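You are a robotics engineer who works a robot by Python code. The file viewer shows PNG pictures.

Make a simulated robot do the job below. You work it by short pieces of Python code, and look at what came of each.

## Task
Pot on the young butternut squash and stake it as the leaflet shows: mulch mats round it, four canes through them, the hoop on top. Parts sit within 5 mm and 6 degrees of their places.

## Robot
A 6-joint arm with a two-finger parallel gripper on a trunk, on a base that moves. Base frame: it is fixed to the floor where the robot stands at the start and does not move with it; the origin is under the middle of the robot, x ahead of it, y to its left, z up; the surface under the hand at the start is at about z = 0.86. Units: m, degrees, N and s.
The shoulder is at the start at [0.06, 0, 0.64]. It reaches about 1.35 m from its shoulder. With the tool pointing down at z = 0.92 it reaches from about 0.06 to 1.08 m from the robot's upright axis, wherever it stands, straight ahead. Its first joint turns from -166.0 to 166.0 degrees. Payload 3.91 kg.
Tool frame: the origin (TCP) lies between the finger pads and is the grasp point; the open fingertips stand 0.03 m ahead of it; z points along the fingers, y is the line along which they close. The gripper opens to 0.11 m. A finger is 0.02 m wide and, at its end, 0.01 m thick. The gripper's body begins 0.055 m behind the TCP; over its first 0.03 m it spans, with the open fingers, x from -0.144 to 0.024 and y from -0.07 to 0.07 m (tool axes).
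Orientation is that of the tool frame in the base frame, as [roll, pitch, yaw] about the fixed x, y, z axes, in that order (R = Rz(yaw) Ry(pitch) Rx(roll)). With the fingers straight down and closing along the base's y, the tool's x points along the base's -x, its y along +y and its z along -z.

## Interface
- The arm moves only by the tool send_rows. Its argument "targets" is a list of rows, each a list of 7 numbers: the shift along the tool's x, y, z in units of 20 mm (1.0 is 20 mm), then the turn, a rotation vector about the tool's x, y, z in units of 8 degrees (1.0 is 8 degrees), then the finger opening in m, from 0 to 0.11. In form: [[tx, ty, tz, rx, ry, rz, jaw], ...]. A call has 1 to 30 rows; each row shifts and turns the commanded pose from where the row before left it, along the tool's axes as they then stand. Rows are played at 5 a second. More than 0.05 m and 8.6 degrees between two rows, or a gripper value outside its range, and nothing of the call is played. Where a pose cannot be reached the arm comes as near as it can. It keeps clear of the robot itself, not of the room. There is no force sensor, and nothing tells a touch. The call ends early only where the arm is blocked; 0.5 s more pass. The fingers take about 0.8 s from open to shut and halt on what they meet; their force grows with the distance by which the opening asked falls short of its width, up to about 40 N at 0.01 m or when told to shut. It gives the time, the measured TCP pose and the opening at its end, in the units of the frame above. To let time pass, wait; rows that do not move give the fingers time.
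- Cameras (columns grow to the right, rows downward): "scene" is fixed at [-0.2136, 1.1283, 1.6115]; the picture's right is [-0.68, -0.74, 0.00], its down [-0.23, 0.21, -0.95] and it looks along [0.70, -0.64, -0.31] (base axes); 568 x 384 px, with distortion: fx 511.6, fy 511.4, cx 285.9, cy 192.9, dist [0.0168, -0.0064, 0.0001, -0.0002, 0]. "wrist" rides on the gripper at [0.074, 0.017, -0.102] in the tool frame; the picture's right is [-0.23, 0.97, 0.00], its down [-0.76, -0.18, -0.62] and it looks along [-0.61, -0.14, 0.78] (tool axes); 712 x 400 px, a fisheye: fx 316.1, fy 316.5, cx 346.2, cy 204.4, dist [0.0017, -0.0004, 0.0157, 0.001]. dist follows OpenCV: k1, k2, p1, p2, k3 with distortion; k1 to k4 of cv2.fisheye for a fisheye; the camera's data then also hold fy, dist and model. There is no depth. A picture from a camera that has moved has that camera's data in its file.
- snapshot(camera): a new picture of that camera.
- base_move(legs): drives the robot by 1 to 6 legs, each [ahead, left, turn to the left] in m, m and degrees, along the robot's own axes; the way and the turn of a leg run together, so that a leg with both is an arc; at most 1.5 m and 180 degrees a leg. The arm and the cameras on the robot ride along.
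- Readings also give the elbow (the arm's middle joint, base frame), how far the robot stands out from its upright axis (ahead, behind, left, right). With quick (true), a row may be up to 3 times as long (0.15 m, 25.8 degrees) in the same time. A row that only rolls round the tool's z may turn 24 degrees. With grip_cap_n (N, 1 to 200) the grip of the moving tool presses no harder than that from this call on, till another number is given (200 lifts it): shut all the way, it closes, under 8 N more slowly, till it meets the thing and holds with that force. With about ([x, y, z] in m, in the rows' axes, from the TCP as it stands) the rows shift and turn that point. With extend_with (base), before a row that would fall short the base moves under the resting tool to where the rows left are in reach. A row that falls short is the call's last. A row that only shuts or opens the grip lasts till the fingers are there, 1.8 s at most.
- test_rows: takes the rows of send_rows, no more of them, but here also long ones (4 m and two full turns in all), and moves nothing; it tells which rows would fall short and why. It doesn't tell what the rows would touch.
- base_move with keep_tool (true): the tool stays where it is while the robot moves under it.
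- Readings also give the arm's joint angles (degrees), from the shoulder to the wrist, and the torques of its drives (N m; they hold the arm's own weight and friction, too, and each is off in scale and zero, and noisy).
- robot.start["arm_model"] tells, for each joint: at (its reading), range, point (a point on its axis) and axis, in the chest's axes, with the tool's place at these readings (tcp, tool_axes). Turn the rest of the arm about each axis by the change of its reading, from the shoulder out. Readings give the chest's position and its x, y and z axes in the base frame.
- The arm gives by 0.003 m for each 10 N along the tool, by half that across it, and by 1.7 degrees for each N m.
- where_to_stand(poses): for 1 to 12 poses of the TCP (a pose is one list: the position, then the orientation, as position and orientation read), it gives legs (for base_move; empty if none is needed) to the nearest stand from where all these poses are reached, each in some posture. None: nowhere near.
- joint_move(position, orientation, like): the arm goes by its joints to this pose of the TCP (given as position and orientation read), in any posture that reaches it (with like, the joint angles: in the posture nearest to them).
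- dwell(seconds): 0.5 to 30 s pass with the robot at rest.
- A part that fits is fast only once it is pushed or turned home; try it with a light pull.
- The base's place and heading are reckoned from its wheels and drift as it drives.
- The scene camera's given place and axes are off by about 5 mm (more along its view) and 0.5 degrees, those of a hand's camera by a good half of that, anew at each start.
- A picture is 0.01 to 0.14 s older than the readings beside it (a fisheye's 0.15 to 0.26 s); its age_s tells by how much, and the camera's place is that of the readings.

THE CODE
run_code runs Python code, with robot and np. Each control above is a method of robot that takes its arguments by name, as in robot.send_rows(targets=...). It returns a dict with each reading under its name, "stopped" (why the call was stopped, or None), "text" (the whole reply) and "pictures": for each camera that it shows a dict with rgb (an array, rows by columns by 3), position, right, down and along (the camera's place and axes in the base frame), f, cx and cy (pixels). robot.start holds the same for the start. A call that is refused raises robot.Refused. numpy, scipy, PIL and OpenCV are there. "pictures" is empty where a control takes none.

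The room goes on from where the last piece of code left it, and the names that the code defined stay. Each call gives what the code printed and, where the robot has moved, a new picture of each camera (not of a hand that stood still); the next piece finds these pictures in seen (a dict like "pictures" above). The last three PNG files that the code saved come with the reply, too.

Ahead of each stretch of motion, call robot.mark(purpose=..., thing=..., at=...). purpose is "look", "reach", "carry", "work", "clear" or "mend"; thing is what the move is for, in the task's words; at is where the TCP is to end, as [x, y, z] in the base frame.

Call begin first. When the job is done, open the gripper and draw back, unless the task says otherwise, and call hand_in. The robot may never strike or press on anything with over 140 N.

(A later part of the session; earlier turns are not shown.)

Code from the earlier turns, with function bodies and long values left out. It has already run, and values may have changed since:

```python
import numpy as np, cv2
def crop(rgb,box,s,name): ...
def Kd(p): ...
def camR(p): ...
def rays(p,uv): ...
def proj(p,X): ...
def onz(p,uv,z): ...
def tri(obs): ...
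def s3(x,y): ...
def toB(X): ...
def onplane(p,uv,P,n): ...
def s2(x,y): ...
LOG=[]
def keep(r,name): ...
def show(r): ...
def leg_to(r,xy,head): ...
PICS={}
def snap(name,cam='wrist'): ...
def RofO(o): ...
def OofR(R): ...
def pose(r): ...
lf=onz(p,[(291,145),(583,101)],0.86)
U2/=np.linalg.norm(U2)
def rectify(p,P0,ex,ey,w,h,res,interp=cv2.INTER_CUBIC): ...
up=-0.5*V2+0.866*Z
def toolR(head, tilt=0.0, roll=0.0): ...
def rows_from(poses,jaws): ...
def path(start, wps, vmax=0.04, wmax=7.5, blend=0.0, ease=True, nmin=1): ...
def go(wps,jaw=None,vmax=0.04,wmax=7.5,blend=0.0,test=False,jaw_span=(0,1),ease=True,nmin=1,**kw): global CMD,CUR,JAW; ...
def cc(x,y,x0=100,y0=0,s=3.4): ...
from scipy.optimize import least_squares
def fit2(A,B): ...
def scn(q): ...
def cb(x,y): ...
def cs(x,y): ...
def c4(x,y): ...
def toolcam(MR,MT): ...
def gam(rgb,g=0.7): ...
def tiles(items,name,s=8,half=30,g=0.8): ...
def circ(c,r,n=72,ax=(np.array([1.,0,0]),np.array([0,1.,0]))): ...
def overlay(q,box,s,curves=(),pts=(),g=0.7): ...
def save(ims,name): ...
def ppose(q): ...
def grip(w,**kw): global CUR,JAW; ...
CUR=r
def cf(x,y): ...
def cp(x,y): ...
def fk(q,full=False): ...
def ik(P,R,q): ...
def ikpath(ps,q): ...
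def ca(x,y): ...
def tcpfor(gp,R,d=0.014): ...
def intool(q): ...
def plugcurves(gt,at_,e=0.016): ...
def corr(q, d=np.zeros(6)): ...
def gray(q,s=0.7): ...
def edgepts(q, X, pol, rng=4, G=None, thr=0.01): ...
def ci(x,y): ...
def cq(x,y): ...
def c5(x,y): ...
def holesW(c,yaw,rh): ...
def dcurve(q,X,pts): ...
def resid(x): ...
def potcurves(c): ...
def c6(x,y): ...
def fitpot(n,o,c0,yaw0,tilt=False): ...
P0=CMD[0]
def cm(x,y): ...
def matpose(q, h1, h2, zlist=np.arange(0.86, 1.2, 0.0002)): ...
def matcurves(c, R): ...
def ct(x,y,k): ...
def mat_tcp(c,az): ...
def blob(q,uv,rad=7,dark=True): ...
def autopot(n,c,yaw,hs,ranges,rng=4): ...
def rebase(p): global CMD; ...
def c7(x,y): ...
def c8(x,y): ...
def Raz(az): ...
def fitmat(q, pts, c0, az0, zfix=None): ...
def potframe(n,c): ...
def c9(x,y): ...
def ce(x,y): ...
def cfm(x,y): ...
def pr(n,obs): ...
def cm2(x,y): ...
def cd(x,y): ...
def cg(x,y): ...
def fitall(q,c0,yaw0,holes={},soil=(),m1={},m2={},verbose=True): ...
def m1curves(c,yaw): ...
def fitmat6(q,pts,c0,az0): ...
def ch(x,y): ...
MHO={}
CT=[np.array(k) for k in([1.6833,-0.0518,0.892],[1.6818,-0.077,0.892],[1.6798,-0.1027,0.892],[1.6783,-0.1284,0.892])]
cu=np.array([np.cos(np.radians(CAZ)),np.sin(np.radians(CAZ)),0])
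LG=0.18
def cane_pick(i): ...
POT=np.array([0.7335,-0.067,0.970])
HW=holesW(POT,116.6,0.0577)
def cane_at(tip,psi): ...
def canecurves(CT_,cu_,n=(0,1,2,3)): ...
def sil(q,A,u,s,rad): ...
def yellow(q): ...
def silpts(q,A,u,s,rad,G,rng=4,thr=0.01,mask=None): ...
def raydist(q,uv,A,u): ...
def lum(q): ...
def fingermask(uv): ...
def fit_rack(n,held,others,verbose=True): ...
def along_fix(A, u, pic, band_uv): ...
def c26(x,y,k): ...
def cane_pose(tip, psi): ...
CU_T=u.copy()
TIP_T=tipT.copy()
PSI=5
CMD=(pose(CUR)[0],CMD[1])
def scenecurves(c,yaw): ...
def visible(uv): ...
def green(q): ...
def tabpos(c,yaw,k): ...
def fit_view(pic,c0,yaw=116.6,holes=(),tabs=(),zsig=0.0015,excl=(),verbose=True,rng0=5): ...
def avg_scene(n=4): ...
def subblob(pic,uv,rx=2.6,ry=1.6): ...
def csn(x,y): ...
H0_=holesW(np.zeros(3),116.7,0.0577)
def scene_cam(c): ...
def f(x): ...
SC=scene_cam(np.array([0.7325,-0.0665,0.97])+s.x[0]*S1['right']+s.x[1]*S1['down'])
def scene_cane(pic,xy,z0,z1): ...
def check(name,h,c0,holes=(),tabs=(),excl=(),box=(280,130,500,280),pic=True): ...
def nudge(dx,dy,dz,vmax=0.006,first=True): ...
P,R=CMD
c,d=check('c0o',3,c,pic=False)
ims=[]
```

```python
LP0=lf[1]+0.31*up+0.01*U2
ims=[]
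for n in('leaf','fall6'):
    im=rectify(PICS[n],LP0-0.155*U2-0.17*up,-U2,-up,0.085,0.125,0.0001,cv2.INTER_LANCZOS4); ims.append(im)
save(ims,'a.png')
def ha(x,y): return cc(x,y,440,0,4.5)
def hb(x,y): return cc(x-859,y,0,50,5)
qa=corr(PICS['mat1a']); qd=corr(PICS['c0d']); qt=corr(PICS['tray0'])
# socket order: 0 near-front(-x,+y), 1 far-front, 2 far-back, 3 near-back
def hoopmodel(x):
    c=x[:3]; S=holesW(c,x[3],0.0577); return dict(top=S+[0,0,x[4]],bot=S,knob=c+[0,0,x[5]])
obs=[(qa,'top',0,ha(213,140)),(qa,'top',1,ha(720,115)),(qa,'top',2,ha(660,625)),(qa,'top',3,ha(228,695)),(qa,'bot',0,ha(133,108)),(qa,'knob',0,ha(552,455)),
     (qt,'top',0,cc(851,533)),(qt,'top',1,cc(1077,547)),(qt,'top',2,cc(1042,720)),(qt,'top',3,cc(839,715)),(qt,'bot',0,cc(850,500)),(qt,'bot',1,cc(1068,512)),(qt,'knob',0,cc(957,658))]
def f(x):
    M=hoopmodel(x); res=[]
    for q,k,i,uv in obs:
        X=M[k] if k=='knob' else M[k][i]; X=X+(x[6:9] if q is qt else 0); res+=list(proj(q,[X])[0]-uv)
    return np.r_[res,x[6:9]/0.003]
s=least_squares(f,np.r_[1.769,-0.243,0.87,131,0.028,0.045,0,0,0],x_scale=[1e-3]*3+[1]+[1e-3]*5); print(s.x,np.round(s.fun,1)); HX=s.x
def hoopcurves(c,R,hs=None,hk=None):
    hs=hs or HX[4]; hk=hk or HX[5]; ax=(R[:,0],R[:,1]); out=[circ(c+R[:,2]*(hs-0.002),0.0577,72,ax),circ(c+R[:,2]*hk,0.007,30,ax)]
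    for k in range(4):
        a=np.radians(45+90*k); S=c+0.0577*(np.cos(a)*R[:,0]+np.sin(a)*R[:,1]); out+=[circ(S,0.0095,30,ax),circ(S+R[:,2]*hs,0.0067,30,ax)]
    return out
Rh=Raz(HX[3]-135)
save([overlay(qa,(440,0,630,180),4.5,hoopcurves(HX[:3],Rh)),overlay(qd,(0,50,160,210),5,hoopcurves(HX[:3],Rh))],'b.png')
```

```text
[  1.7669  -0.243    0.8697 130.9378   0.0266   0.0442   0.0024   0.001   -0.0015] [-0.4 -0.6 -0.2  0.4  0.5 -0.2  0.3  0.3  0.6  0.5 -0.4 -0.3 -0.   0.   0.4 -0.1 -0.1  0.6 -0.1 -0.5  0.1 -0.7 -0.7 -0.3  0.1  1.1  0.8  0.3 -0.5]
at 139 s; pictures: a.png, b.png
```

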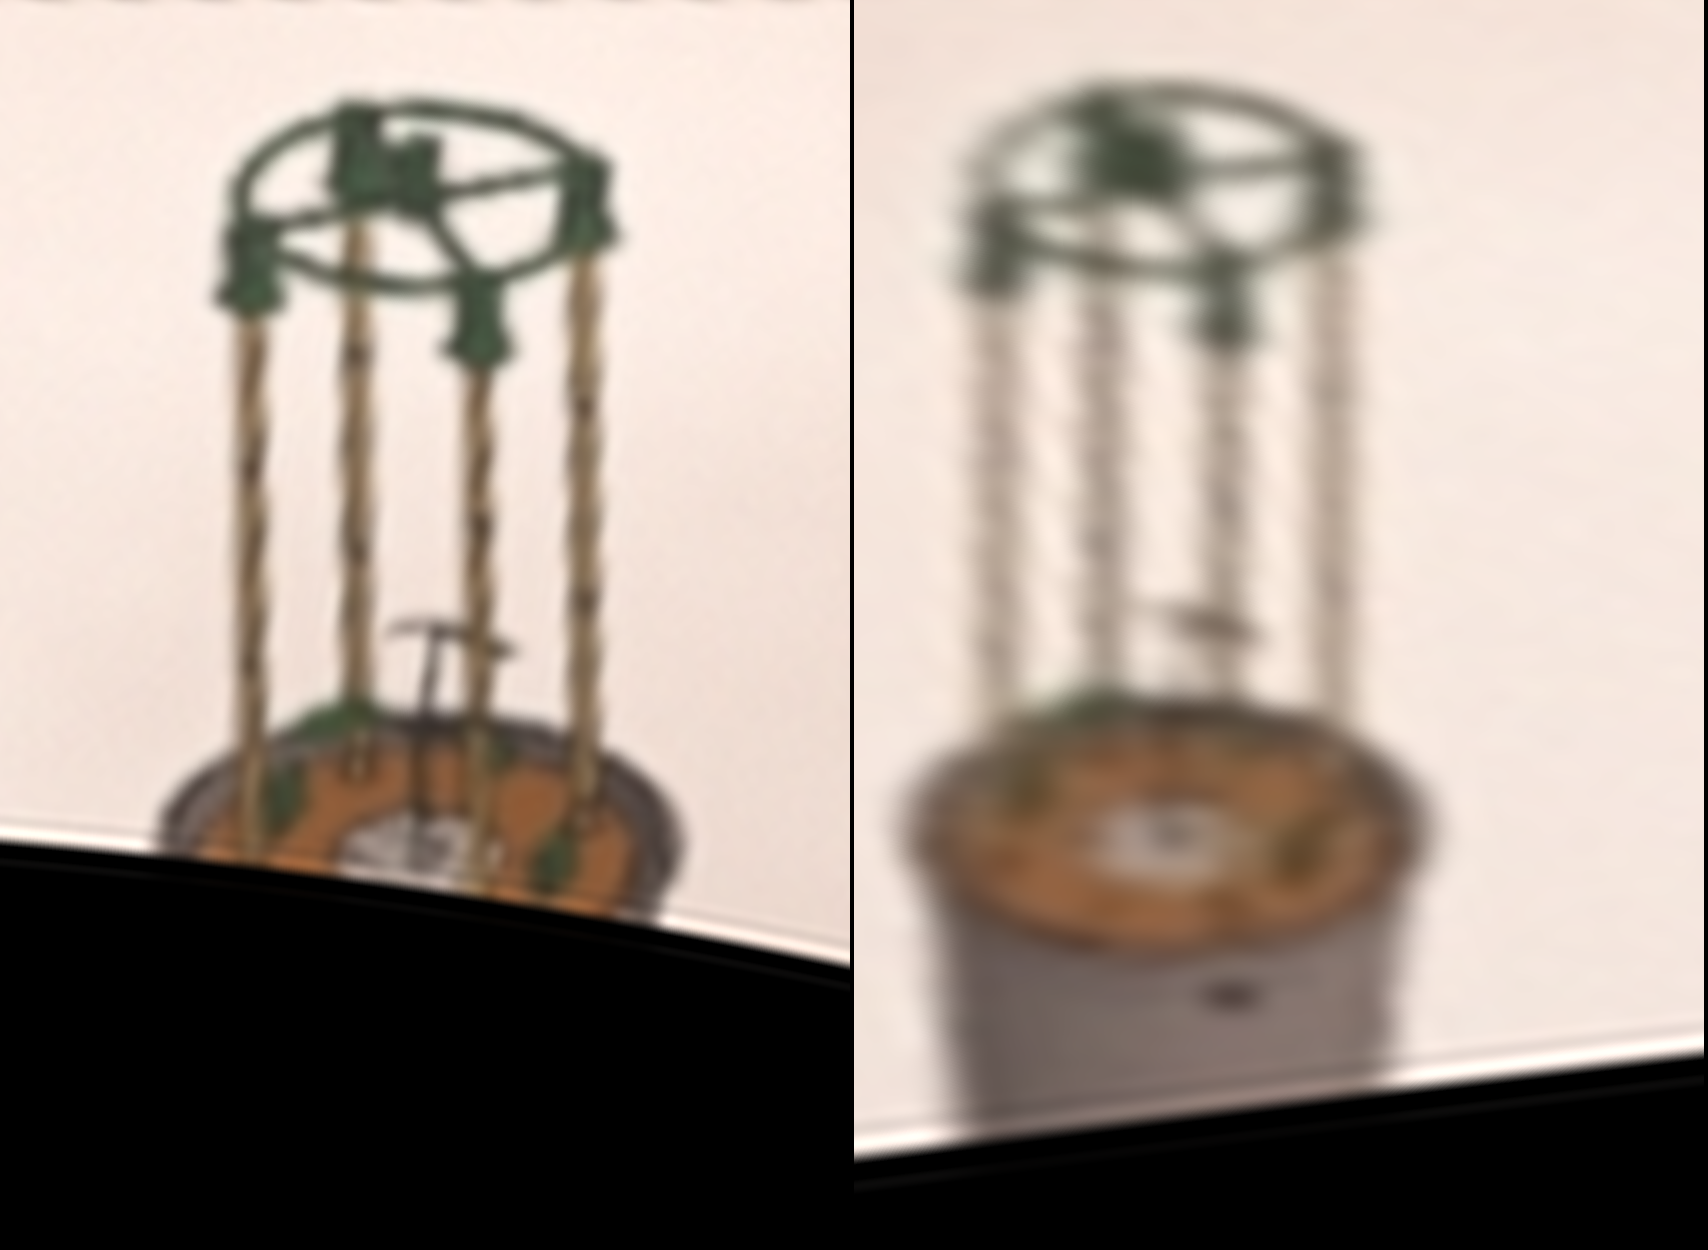

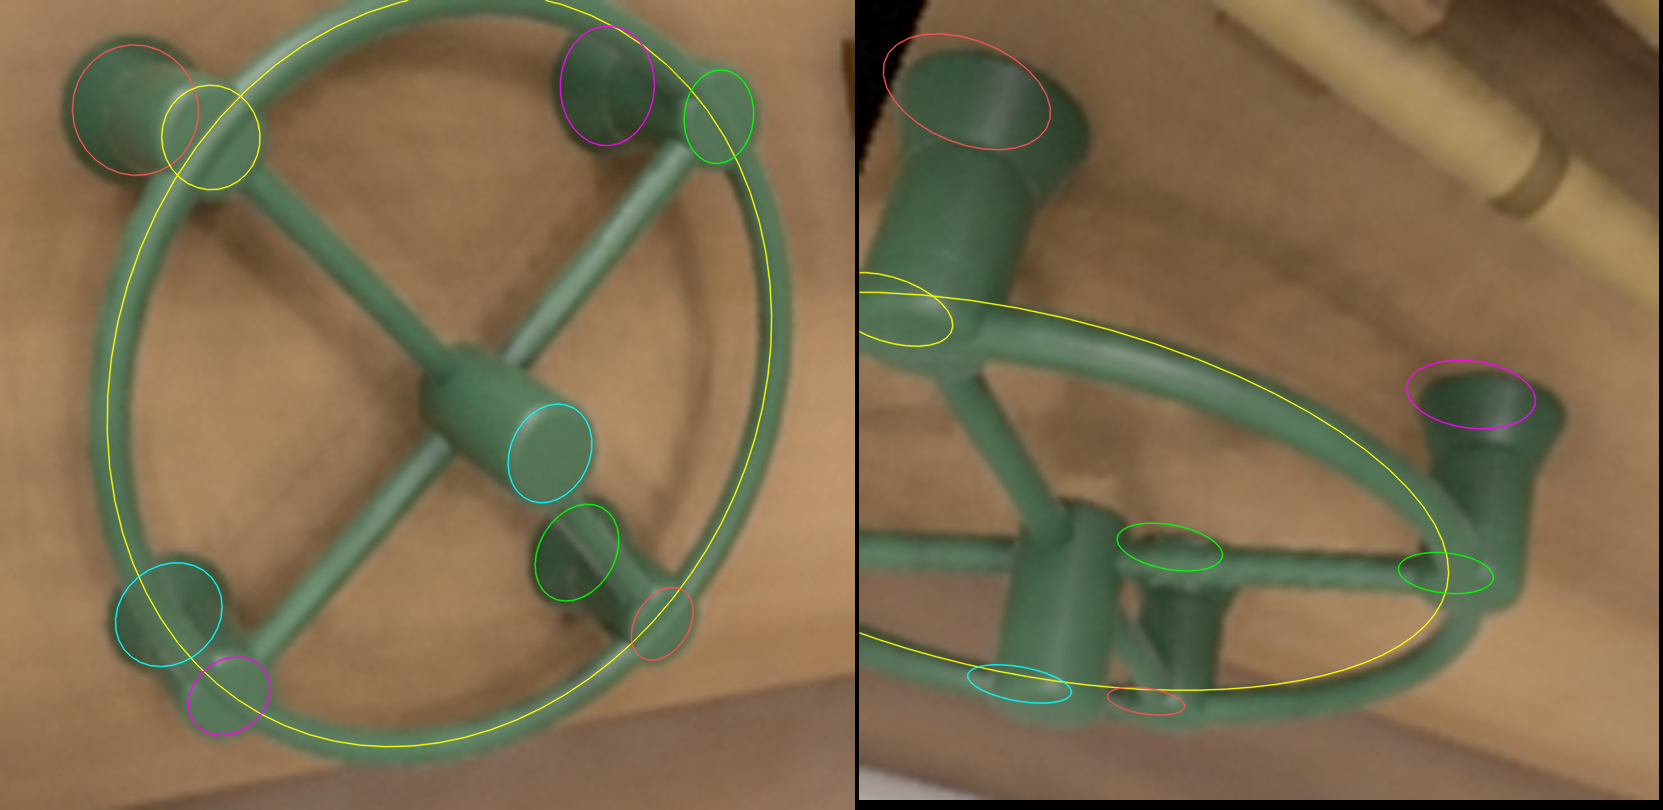

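```python
nudge(0,0,-4,vmax=0.007,first=False)
P,R=CMD
back=(np.array([0.90,-0.06,1.17]),toolR(3,-48))
robot.mark(purpose="clear",thing="cane",at=back[0].tolist())
r=grip(0.032,grip_cap_n=200)
r=go([(P-0.06*R[:,2],R),back],blend=1,vmax=0.035)
p=snap('pot4'); q=corr(p)
save([overlay(q,(230,30,480,260),6,scenecurves(POT,116.7),g=0.5)],'a.png')
s_=avg_scene(3); scq=dict(SC); scq['rgb']=s_['rgb']; PICS['pot4_s']=scq; scene_cane(s_,H0_[3],0.03,0.25)
save([overlay(scq,(328,150,400,256),9,[np.array([H0_[3],H0_[3]+[0,0,0.2555]])],g=0.7)],'b.png')
```

```text
None pos [0.6908, -0.0914, 1.0931] ori [179.8, -51.9, -175.2] w 0.0072 base [1.37, 0.4447, -93.1]
 j [45.0, 9.2, 0.0, 85.2, -40.1, 47.5, -125.4] tq [-3.01, -33.63, 2.85, -19.05, -0.61, -0.42, -0.42]
 n 1 err mm [3.7421 1.0375 1.892 ] deg [ 0.1581  0.1403 -0.3572]
 moved [ 1.   0.8 -1.8] dj [ 0.  -0.1  0.   0.4 -0.2 -0.3  0.3]
None pos [0.6905, -0.0912, 1.0923] ori [179.8, -51.9, -175.2] w 0.0323 base [1.37, 0.4447, -93.1]
 j [45.0, 9.2, 0.0, 85.3, -40.1, 47.5, -125.4] tq [-2.87, -32.86, 2.29, -18.77, -0.72, -0.44, -0.29]
None pos [0.9035, -0.0602, 1.1711] ori [-179.8, -48.4, -177.0] w 0.0323 base [1.37, 0.4447, -93.1]
 j [32.3, -5.5, 0.0, 92.5, -40.4, 64.3, -119.9] tq [-3.37, -19.5, 2.44, -18.73, -0.7, -0.19, -0.28]
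 n 9 err mm [ 3.5 -0.2  1.1] deg [-0.1541  0.3925  0.1491]
scene: offset at 2 cm 1.28 mm, lean 0.47 deg, n 27, rms 0.40
at 142 s; pictures: scene, wrist, a.png, b.png
```

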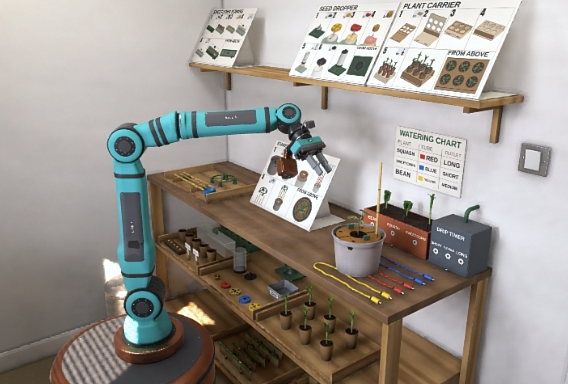

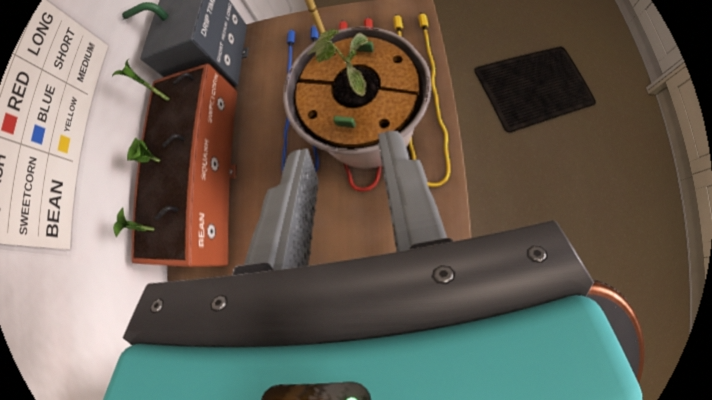

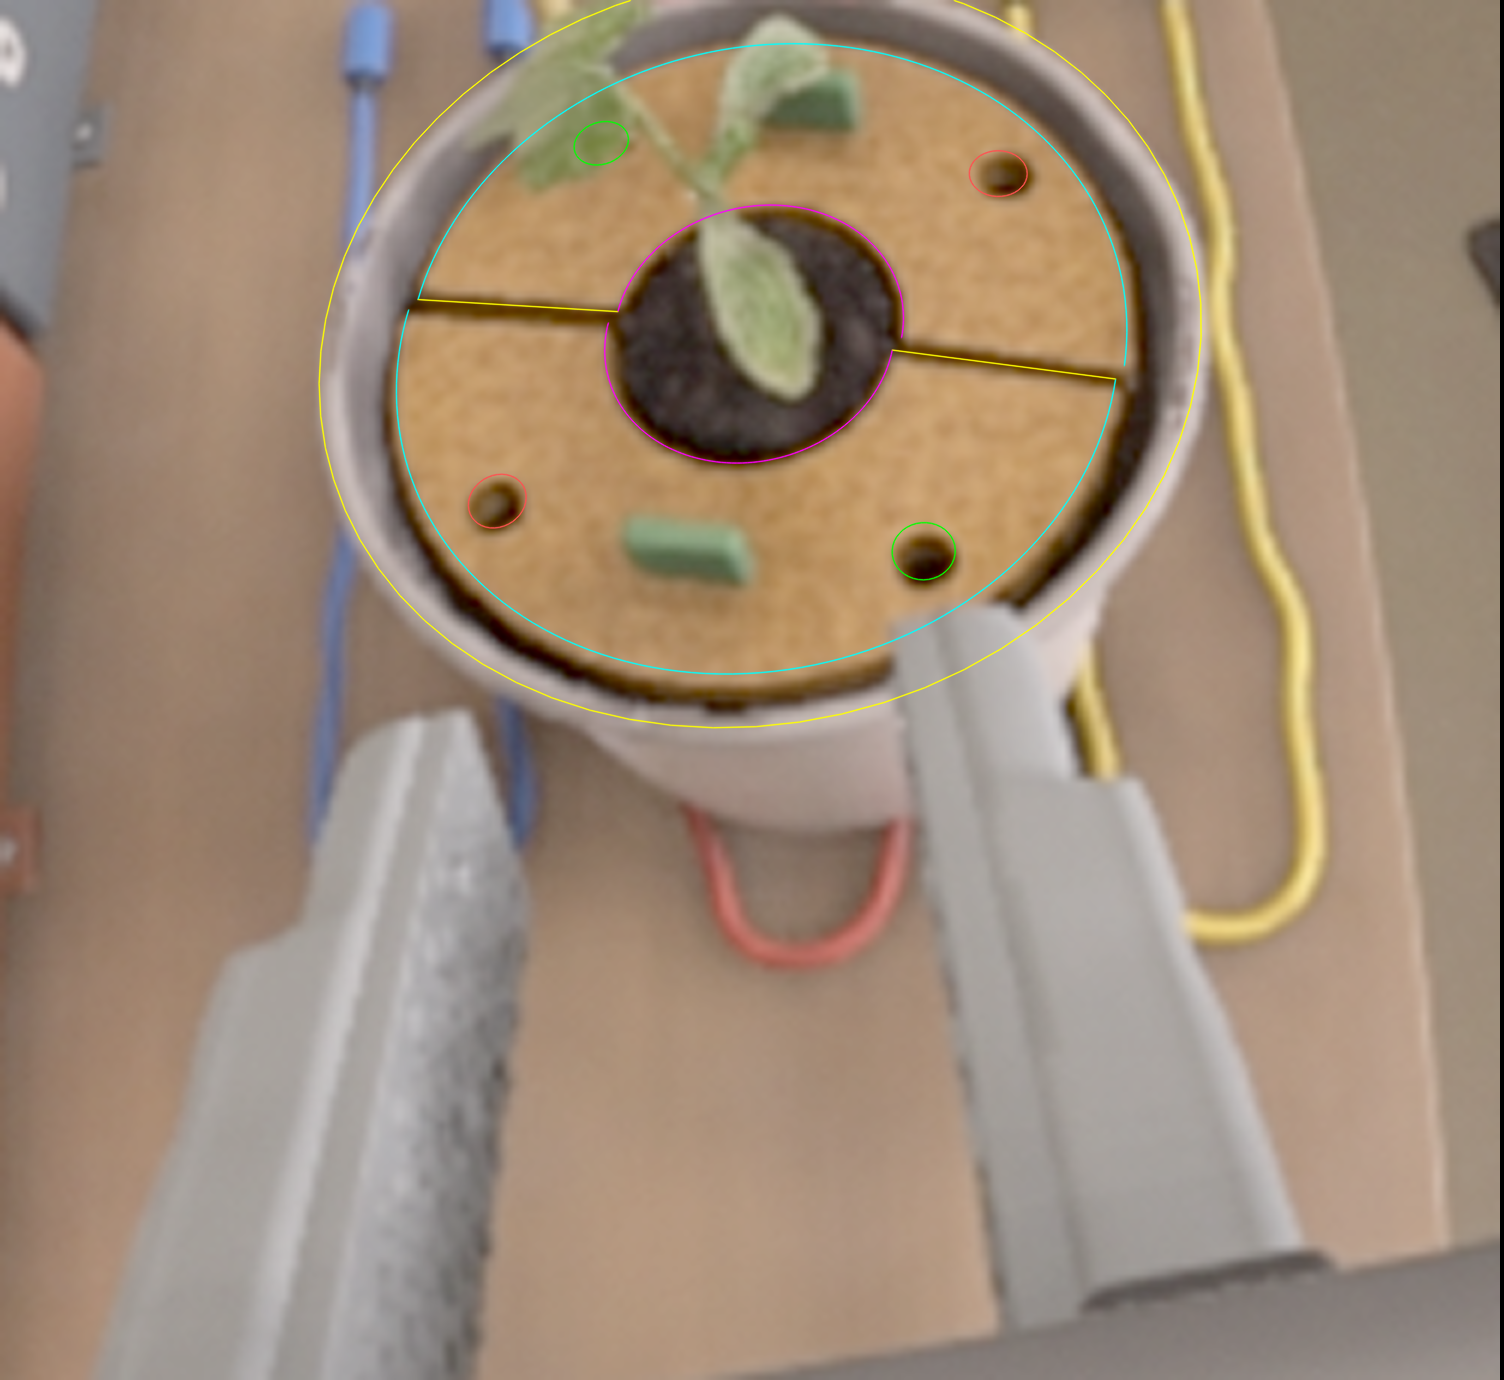

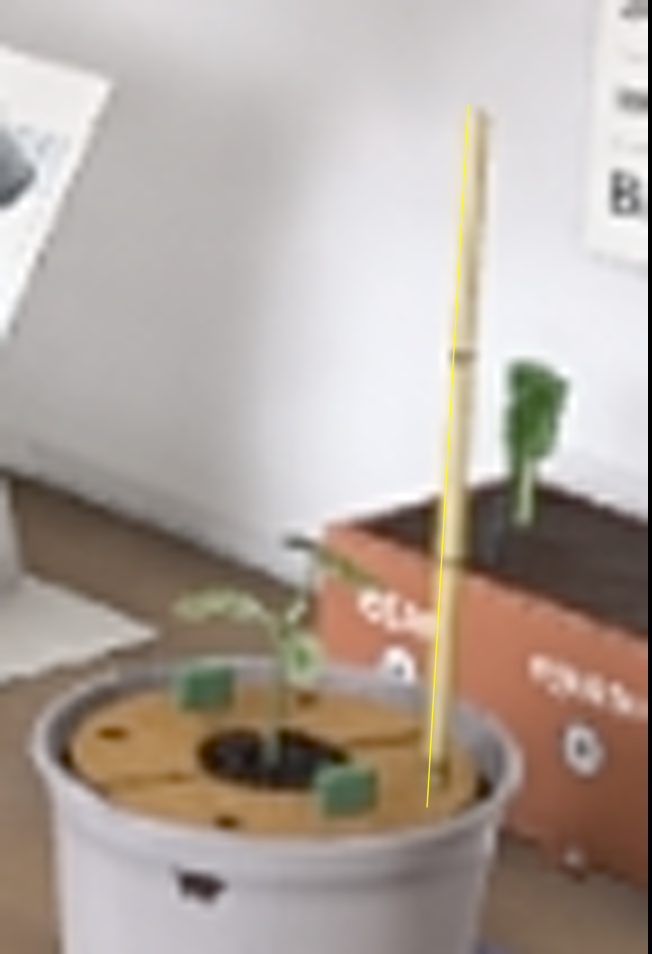

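```python
print(CMD, pose(CUR))
print(POT, HW)
print(list(PICS.keys())[-25:])
```

```text
(array([ 0.9 , -0.06,  1.17]), array([[-0.6682, -0.0523, -0.7421],
       [-0.035 ,  0.9986, -0.0389],
       [ 0.7431,  0.    , -0.6691]])) (array([ 0.9035, -0.0602,  1.1711]), array([[-0.663 , -0.0549, -0.7466],
       [-0.0347,  0.9985, -0.0426],
       [ 0.7478, -0.0023, -0.6639]]))
[ 0.7335 -0.067   0.97  ] [[ 0.7077 -0.0154  0.97  ]
 [ 0.7851 -0.0412  0.97  ]
 [ 0.7593 -0.1186  0.97  ]
 [ 0.6819 -0.0928  0.97  ]]
['c0b', 'c0c', 'c0d', 'c0e', 'c0f', 'sc', 'c0g', 'c0g_s', 'c0h', 'c0h_s', 'c0i', 'c0i_s', 'c0j', 'c0j_s', 'c0k', 'c0k_s', 'c0l', 'c0l_s', 'c0m', 'c0m_s', 'c0n', 'c0o', 'c0o_s', 'pot4', 'pot4_s']
at 142 s; pictures: none, as the robot has not moved
```

```python
c=fit_view(PICS['pot4'],POT,holes=(0,1,2))
q=corr(PICS['pot4'])
H=holesW(c,116.6,0.0577)
im=overlay(q,(180,40,540,330),3,curves=[circ(H[i]+MHO[i],0.0057,30) for i in range(4)])
save([im],'a.png')
print(MHO, CU_T, TIP_T, PSI, LG)
```

```text
pot [ 0.738  -0.0661  0.9755] n [45, 72] rms 0.31 last [-1.  -0.5  1.1 -0.9 -0.1  1.7  1.5]
{0: array([-0.0015,  0.0004,  0.0085]), 1: array([ 0.0011, -0.0003,  0.0085]), 2: array([ 0.0033, -0.0004,  0.0085]), 3: array([-0.0003,  0.0009,  0.0085])} [-0.7856  0.0008  0.6188] [-0.1381  0.0009  0.1238] 5 0.18
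at 142 s; pictures: a.png
```

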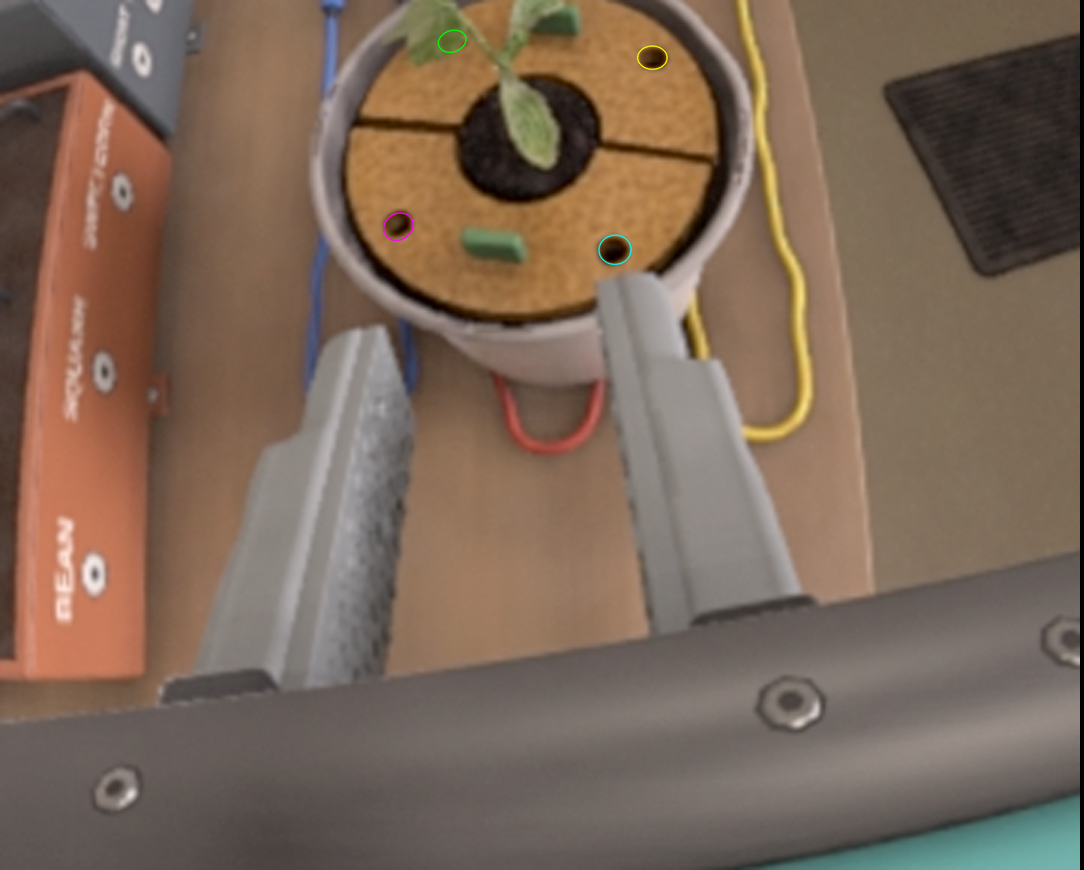

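```python
s=snap('sc1','scene'); im=cv2.resize(s['rgb'],None,fx=2.5,fy=2.5,interpolation=cv2.INTER_CUBIC)
save([im],'a.png')
T=cane_pick(1); print(T[0])
ps=go([(np.array([1.30,-0.05,1.16]),toolR(-2,-8)),(np.array([1.66,-0.06,1.03]),toolR(-6,33)),(T[0]+[0,0,0.045],T[1])],jaw=0.032,vmax=0.049,blend=2,test=True)
print(np.round(ikpath(ps,CUR['joint angles'])[::3],1))
print([ (k) for k in LOG[-30:] and []])
```

```text
[ 1.8123 -0.0857  0.9038]
22 rows
every row is in reach
[[  32.6   -5.     0.    92.1  -40.    64.4 -120.3    0. ]
 [  25.3   -8.5    0.    93.1  -32.6   76.5 -117.6    0. ]
 [  14.6  -11.7    0.    93.7  -22.2   90.1 -109.2    0. ]
 [   3.4  -13.5    0.    94.6   -9.4   97.8  -96.1    0. ]
 [  -7.3  -14.4    0.    99.1    5.3   94.2  -82.2    0. ]
 [ -17.5  -14.     0.   105.1   19.3   82.2  -72.5    0. ]
 [ -27.8  -10.6    0.   109.6   30.4   66.6  -68.8    0. ]
 [ -36.5   -3.3    0.   109.9   36.3   54.4  -69.2    0. ]]
[]
at 142 s; pictures: scene, wrist, a.png
```

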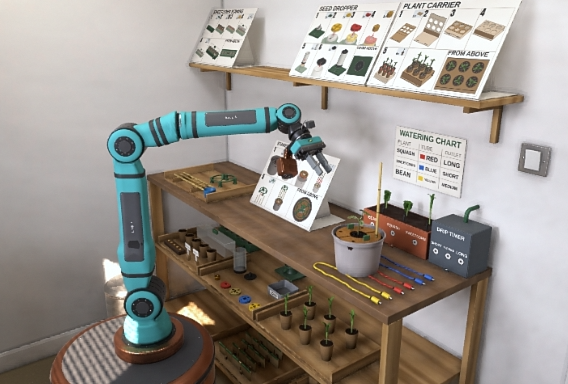

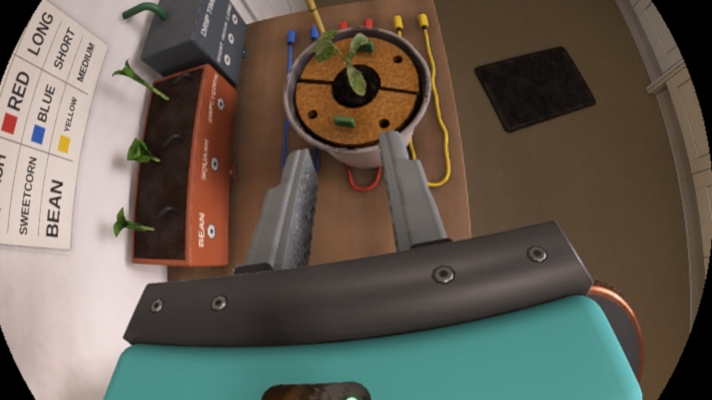

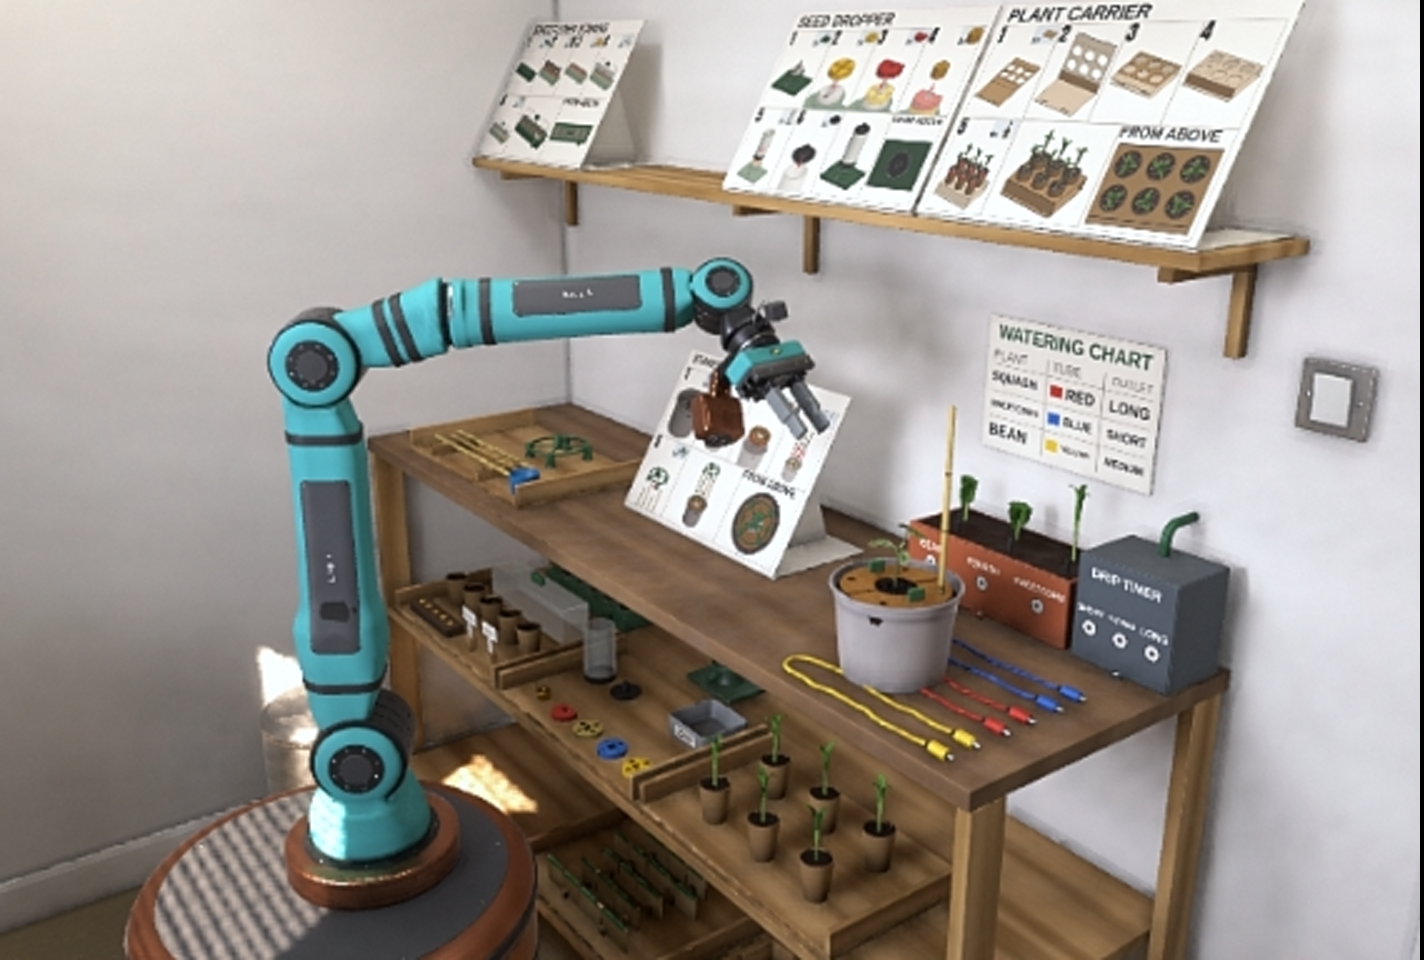

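```python
robot.mark(purpose='reach',thing='second cane',at=list(map(float,T[0])))
go([(np.array([1.30,-0.05,1.15]),toolR(-2,-8)),(np.array([1.66,-0.06,1.03]),toolR(-6,33)),(T[0]+[0,0,0.045],T[1])],jaw=0.032,vmax=0.049,blend=2)
p=snap('c1a'); q=corr(p)
save([overlay(q,(150,40,560,330),3,[np.array([CT[i]+s*cu for s in np.linspace(0,0.32,30)]) for i in (1,2,3)],pts=[CT[1]+0.14*cu])],'a.png')
```

```text
None pos [1.8141, -0.0884, 0.9441] ori [180.0, 38.1, 176.0] w 0.0323 base [1.37, 0.4447, -93.1]
 j [-37.8, -1.8, 0.0, 109.9, 37.4, 52.3, -69.7] tq [-3.0, -22.91, 2.28, -18.2, 0.48, -0.19, -0.25]
 n 21 err mm [ 1.8224 -2.7337 -4.7202] deg [-0.0068 -0.0998 -0.2   ]
at 148 s; pictures: scene, wrist, a.png
```

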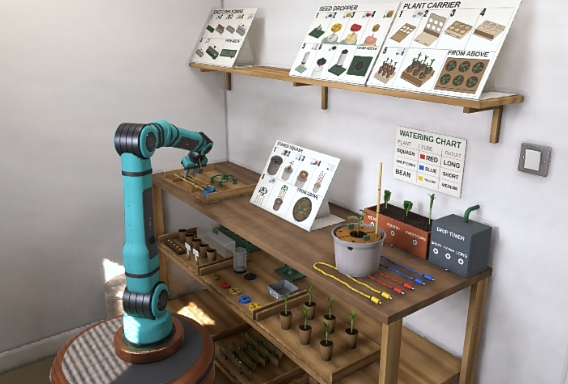

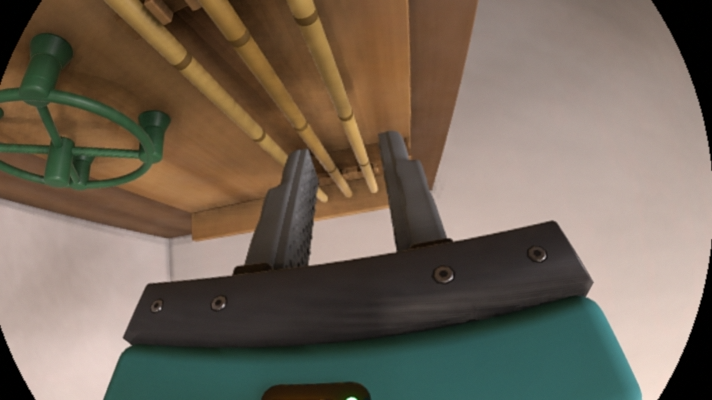

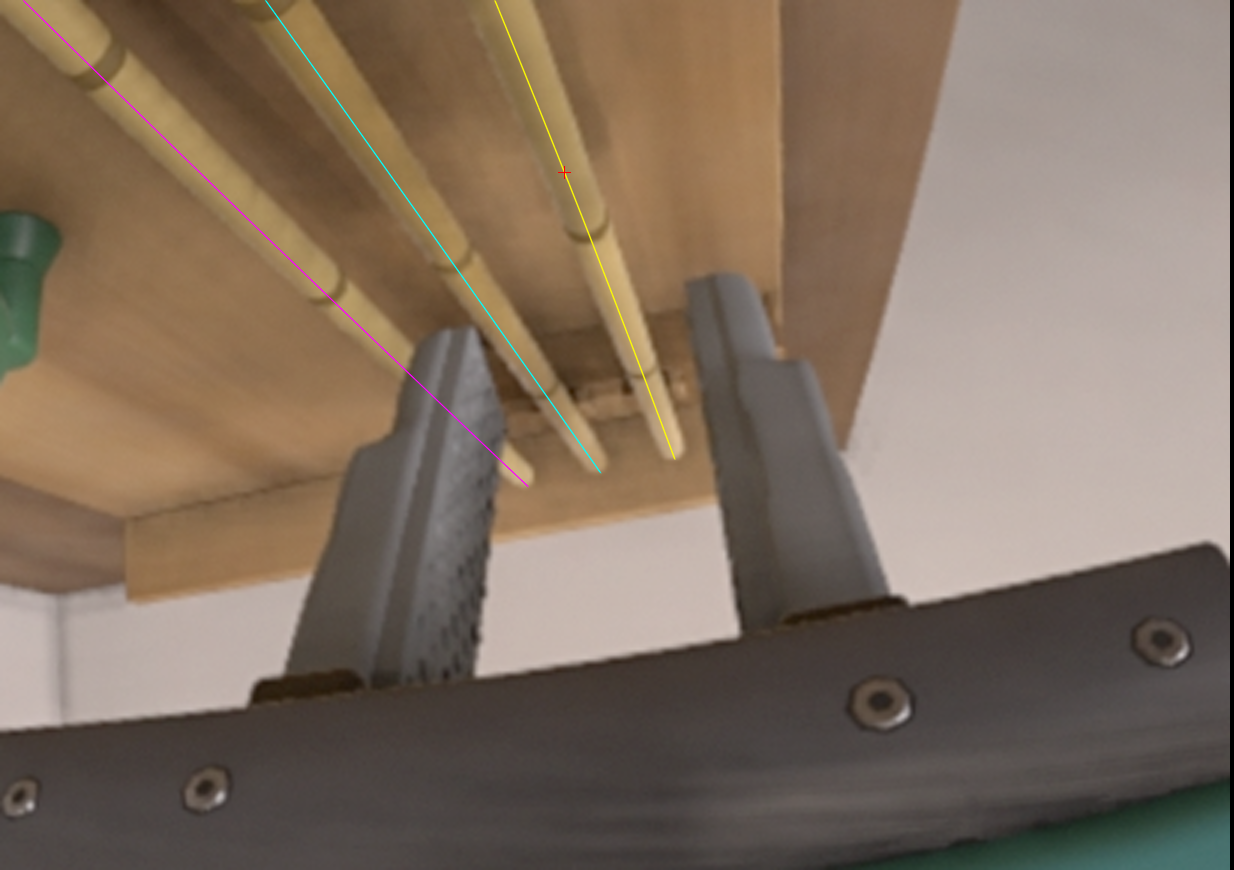

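```python
rebase(p)
go([T],jaw=0.018,jaw_span=(0,0.5),vmax=0.016)
p=snap('c1b'); q=corr(p)
A,u,Ln,E=fit_rack('c1b',1,[2,3]); print(A,u,A+0.14*u)
save([overlay(q,(150,40,560,330),3,[np.array([CT[i]+s*cu for s in np.linspace(0,0.32,30)]) for i in (1,2,3)],pts=[CT[1]+0.14*cu])],'a.png')
```

```text
None pos [1.8145, -0.0848, 0.9048] ori [179.9, 37.9, 176.3] w 0.0185 base [1.37, 0.4447, -93.1]
 j [-37.9, -0.9, 0.0, 113.2, 39.5, 49.3, -73.3] tq [-2.81, -23.75, 1.86, -18.47, 0.41, -0.12, -0.31]
 n 5 err mm [2.2224 0.8663 0.9798] deg [0.0852 0.0946 0.1615]
c1b pitch,roll,yaw [0.3504 0.0116 1.4535] dz -0.0014553806178784806 r 0.0037341427319979035 lat [-0.0005  0.0027  0.0027] yaws [-1.355  -0.0022  0.0031] rms 0.26018226037820325 [27, 25, 28]
[ 0.1135 -0.     -0.0684] [-0.7854 -0.0036  0.6189] [ 0.0036 -0.0005  0.0183]
at 149 s; pictures: scene, wrist, a.png
```

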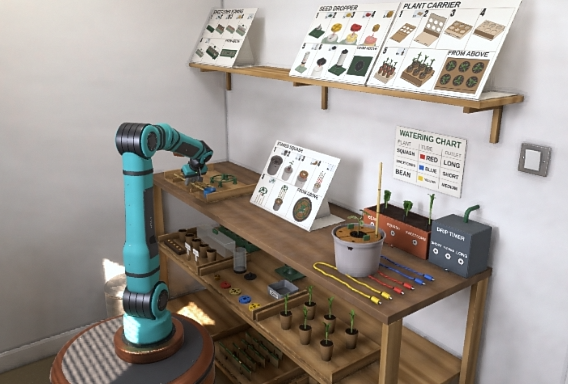

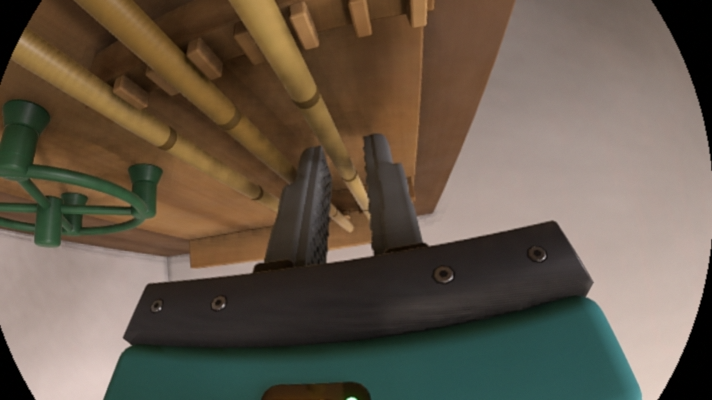

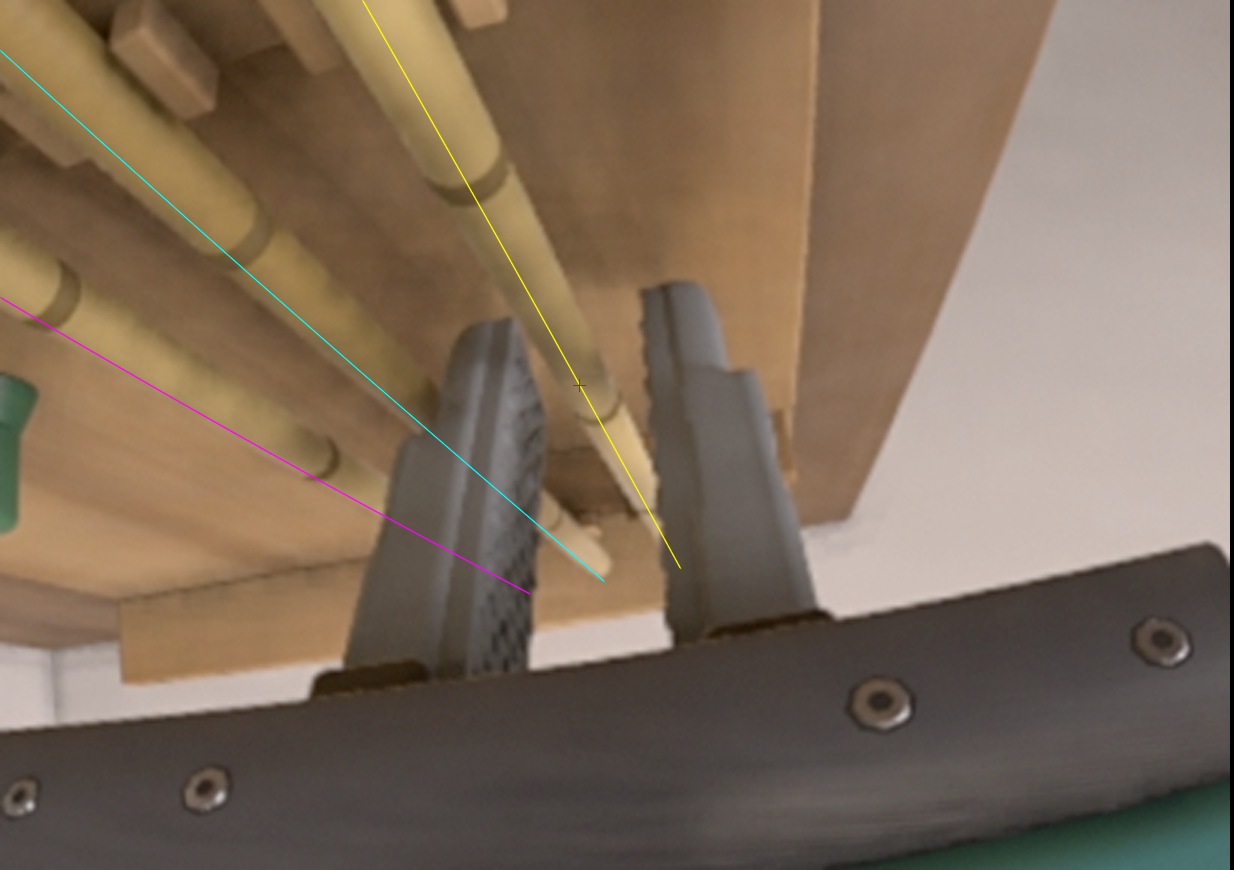

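```python
print(ppose(p)[0])
grip(0.0,grip_cap_n=200)
p=snap('c1c'); q=corr(p); print(ppose(p)[0])
A,u,Ln,E=fit_rack('c1c',1,[2,3]); print(A,u,A+0.14*u,A+0.32*u)
qt=intool(p); qt['rgb']=p['rgb']
def sil(q,A,u,r,s0=0,s1=0.32):
    out=[[],[]]
    for s in np.linspace(s0,s1,40):
        X=A+s*u; w=q['position']-X; w-=u*(w@u); D=np.linalg.norm(w); w/=D; v=np.cross(u,w); a=r/D
        for k,sg in enumerate((1,-1)): out[k].append(X+r*(a*w+sg*np.sqrt(1-a*a)*v))
    return [np.array(o) for o in out]
cv_=sum([sil(qt,*Ln[i],0.0038) for i in (1,2,3)],[])
im=overlay(qt,(0,0,440,260),4,cv_)
for i in E:
    for uv in E[i]: cv2.circle(im,(int((uv[0]+.5)*4),int((uv[1]+.5)*4)),2,(255,0,0),-1)
save([im],'a.png')
```

```text
[ 1.8132 -0.0846  0.9071]
None pos [1.8144, -0.0851, 0.9045] ori [179.9, 37.9, 176.3] w 0.0063 base [1.37, 0.4447, -93.1]
 j [-37.9, -0.9, 0.0, 113.2, 39.5, 49.3, -73.2] tq [-3.72, -23.28, 2.54, -18.24, 0.27, -0.09, -0.11]
[ 1.8131 -0.0851  0.9069]
c1c pitch,roll,yaw [0.0523 0.1279 0.0526] dz 0.000374320077866419 r 0.0038839705174135686 lat [0.0002 0.0006 0.0006] yaws [ 0.0969 -0.0019  0.0016] rms 0.1733968476703058 [26, 38, 36]
[ 0.1127  0.0004 -0.0694] [-0.7889 -0.0016  0.6145] [0.0023 0.0002 0.0166] [-0.1398 -0.0001  0.1272]
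at 150 s; pictures: scene, wrist, a.png
```

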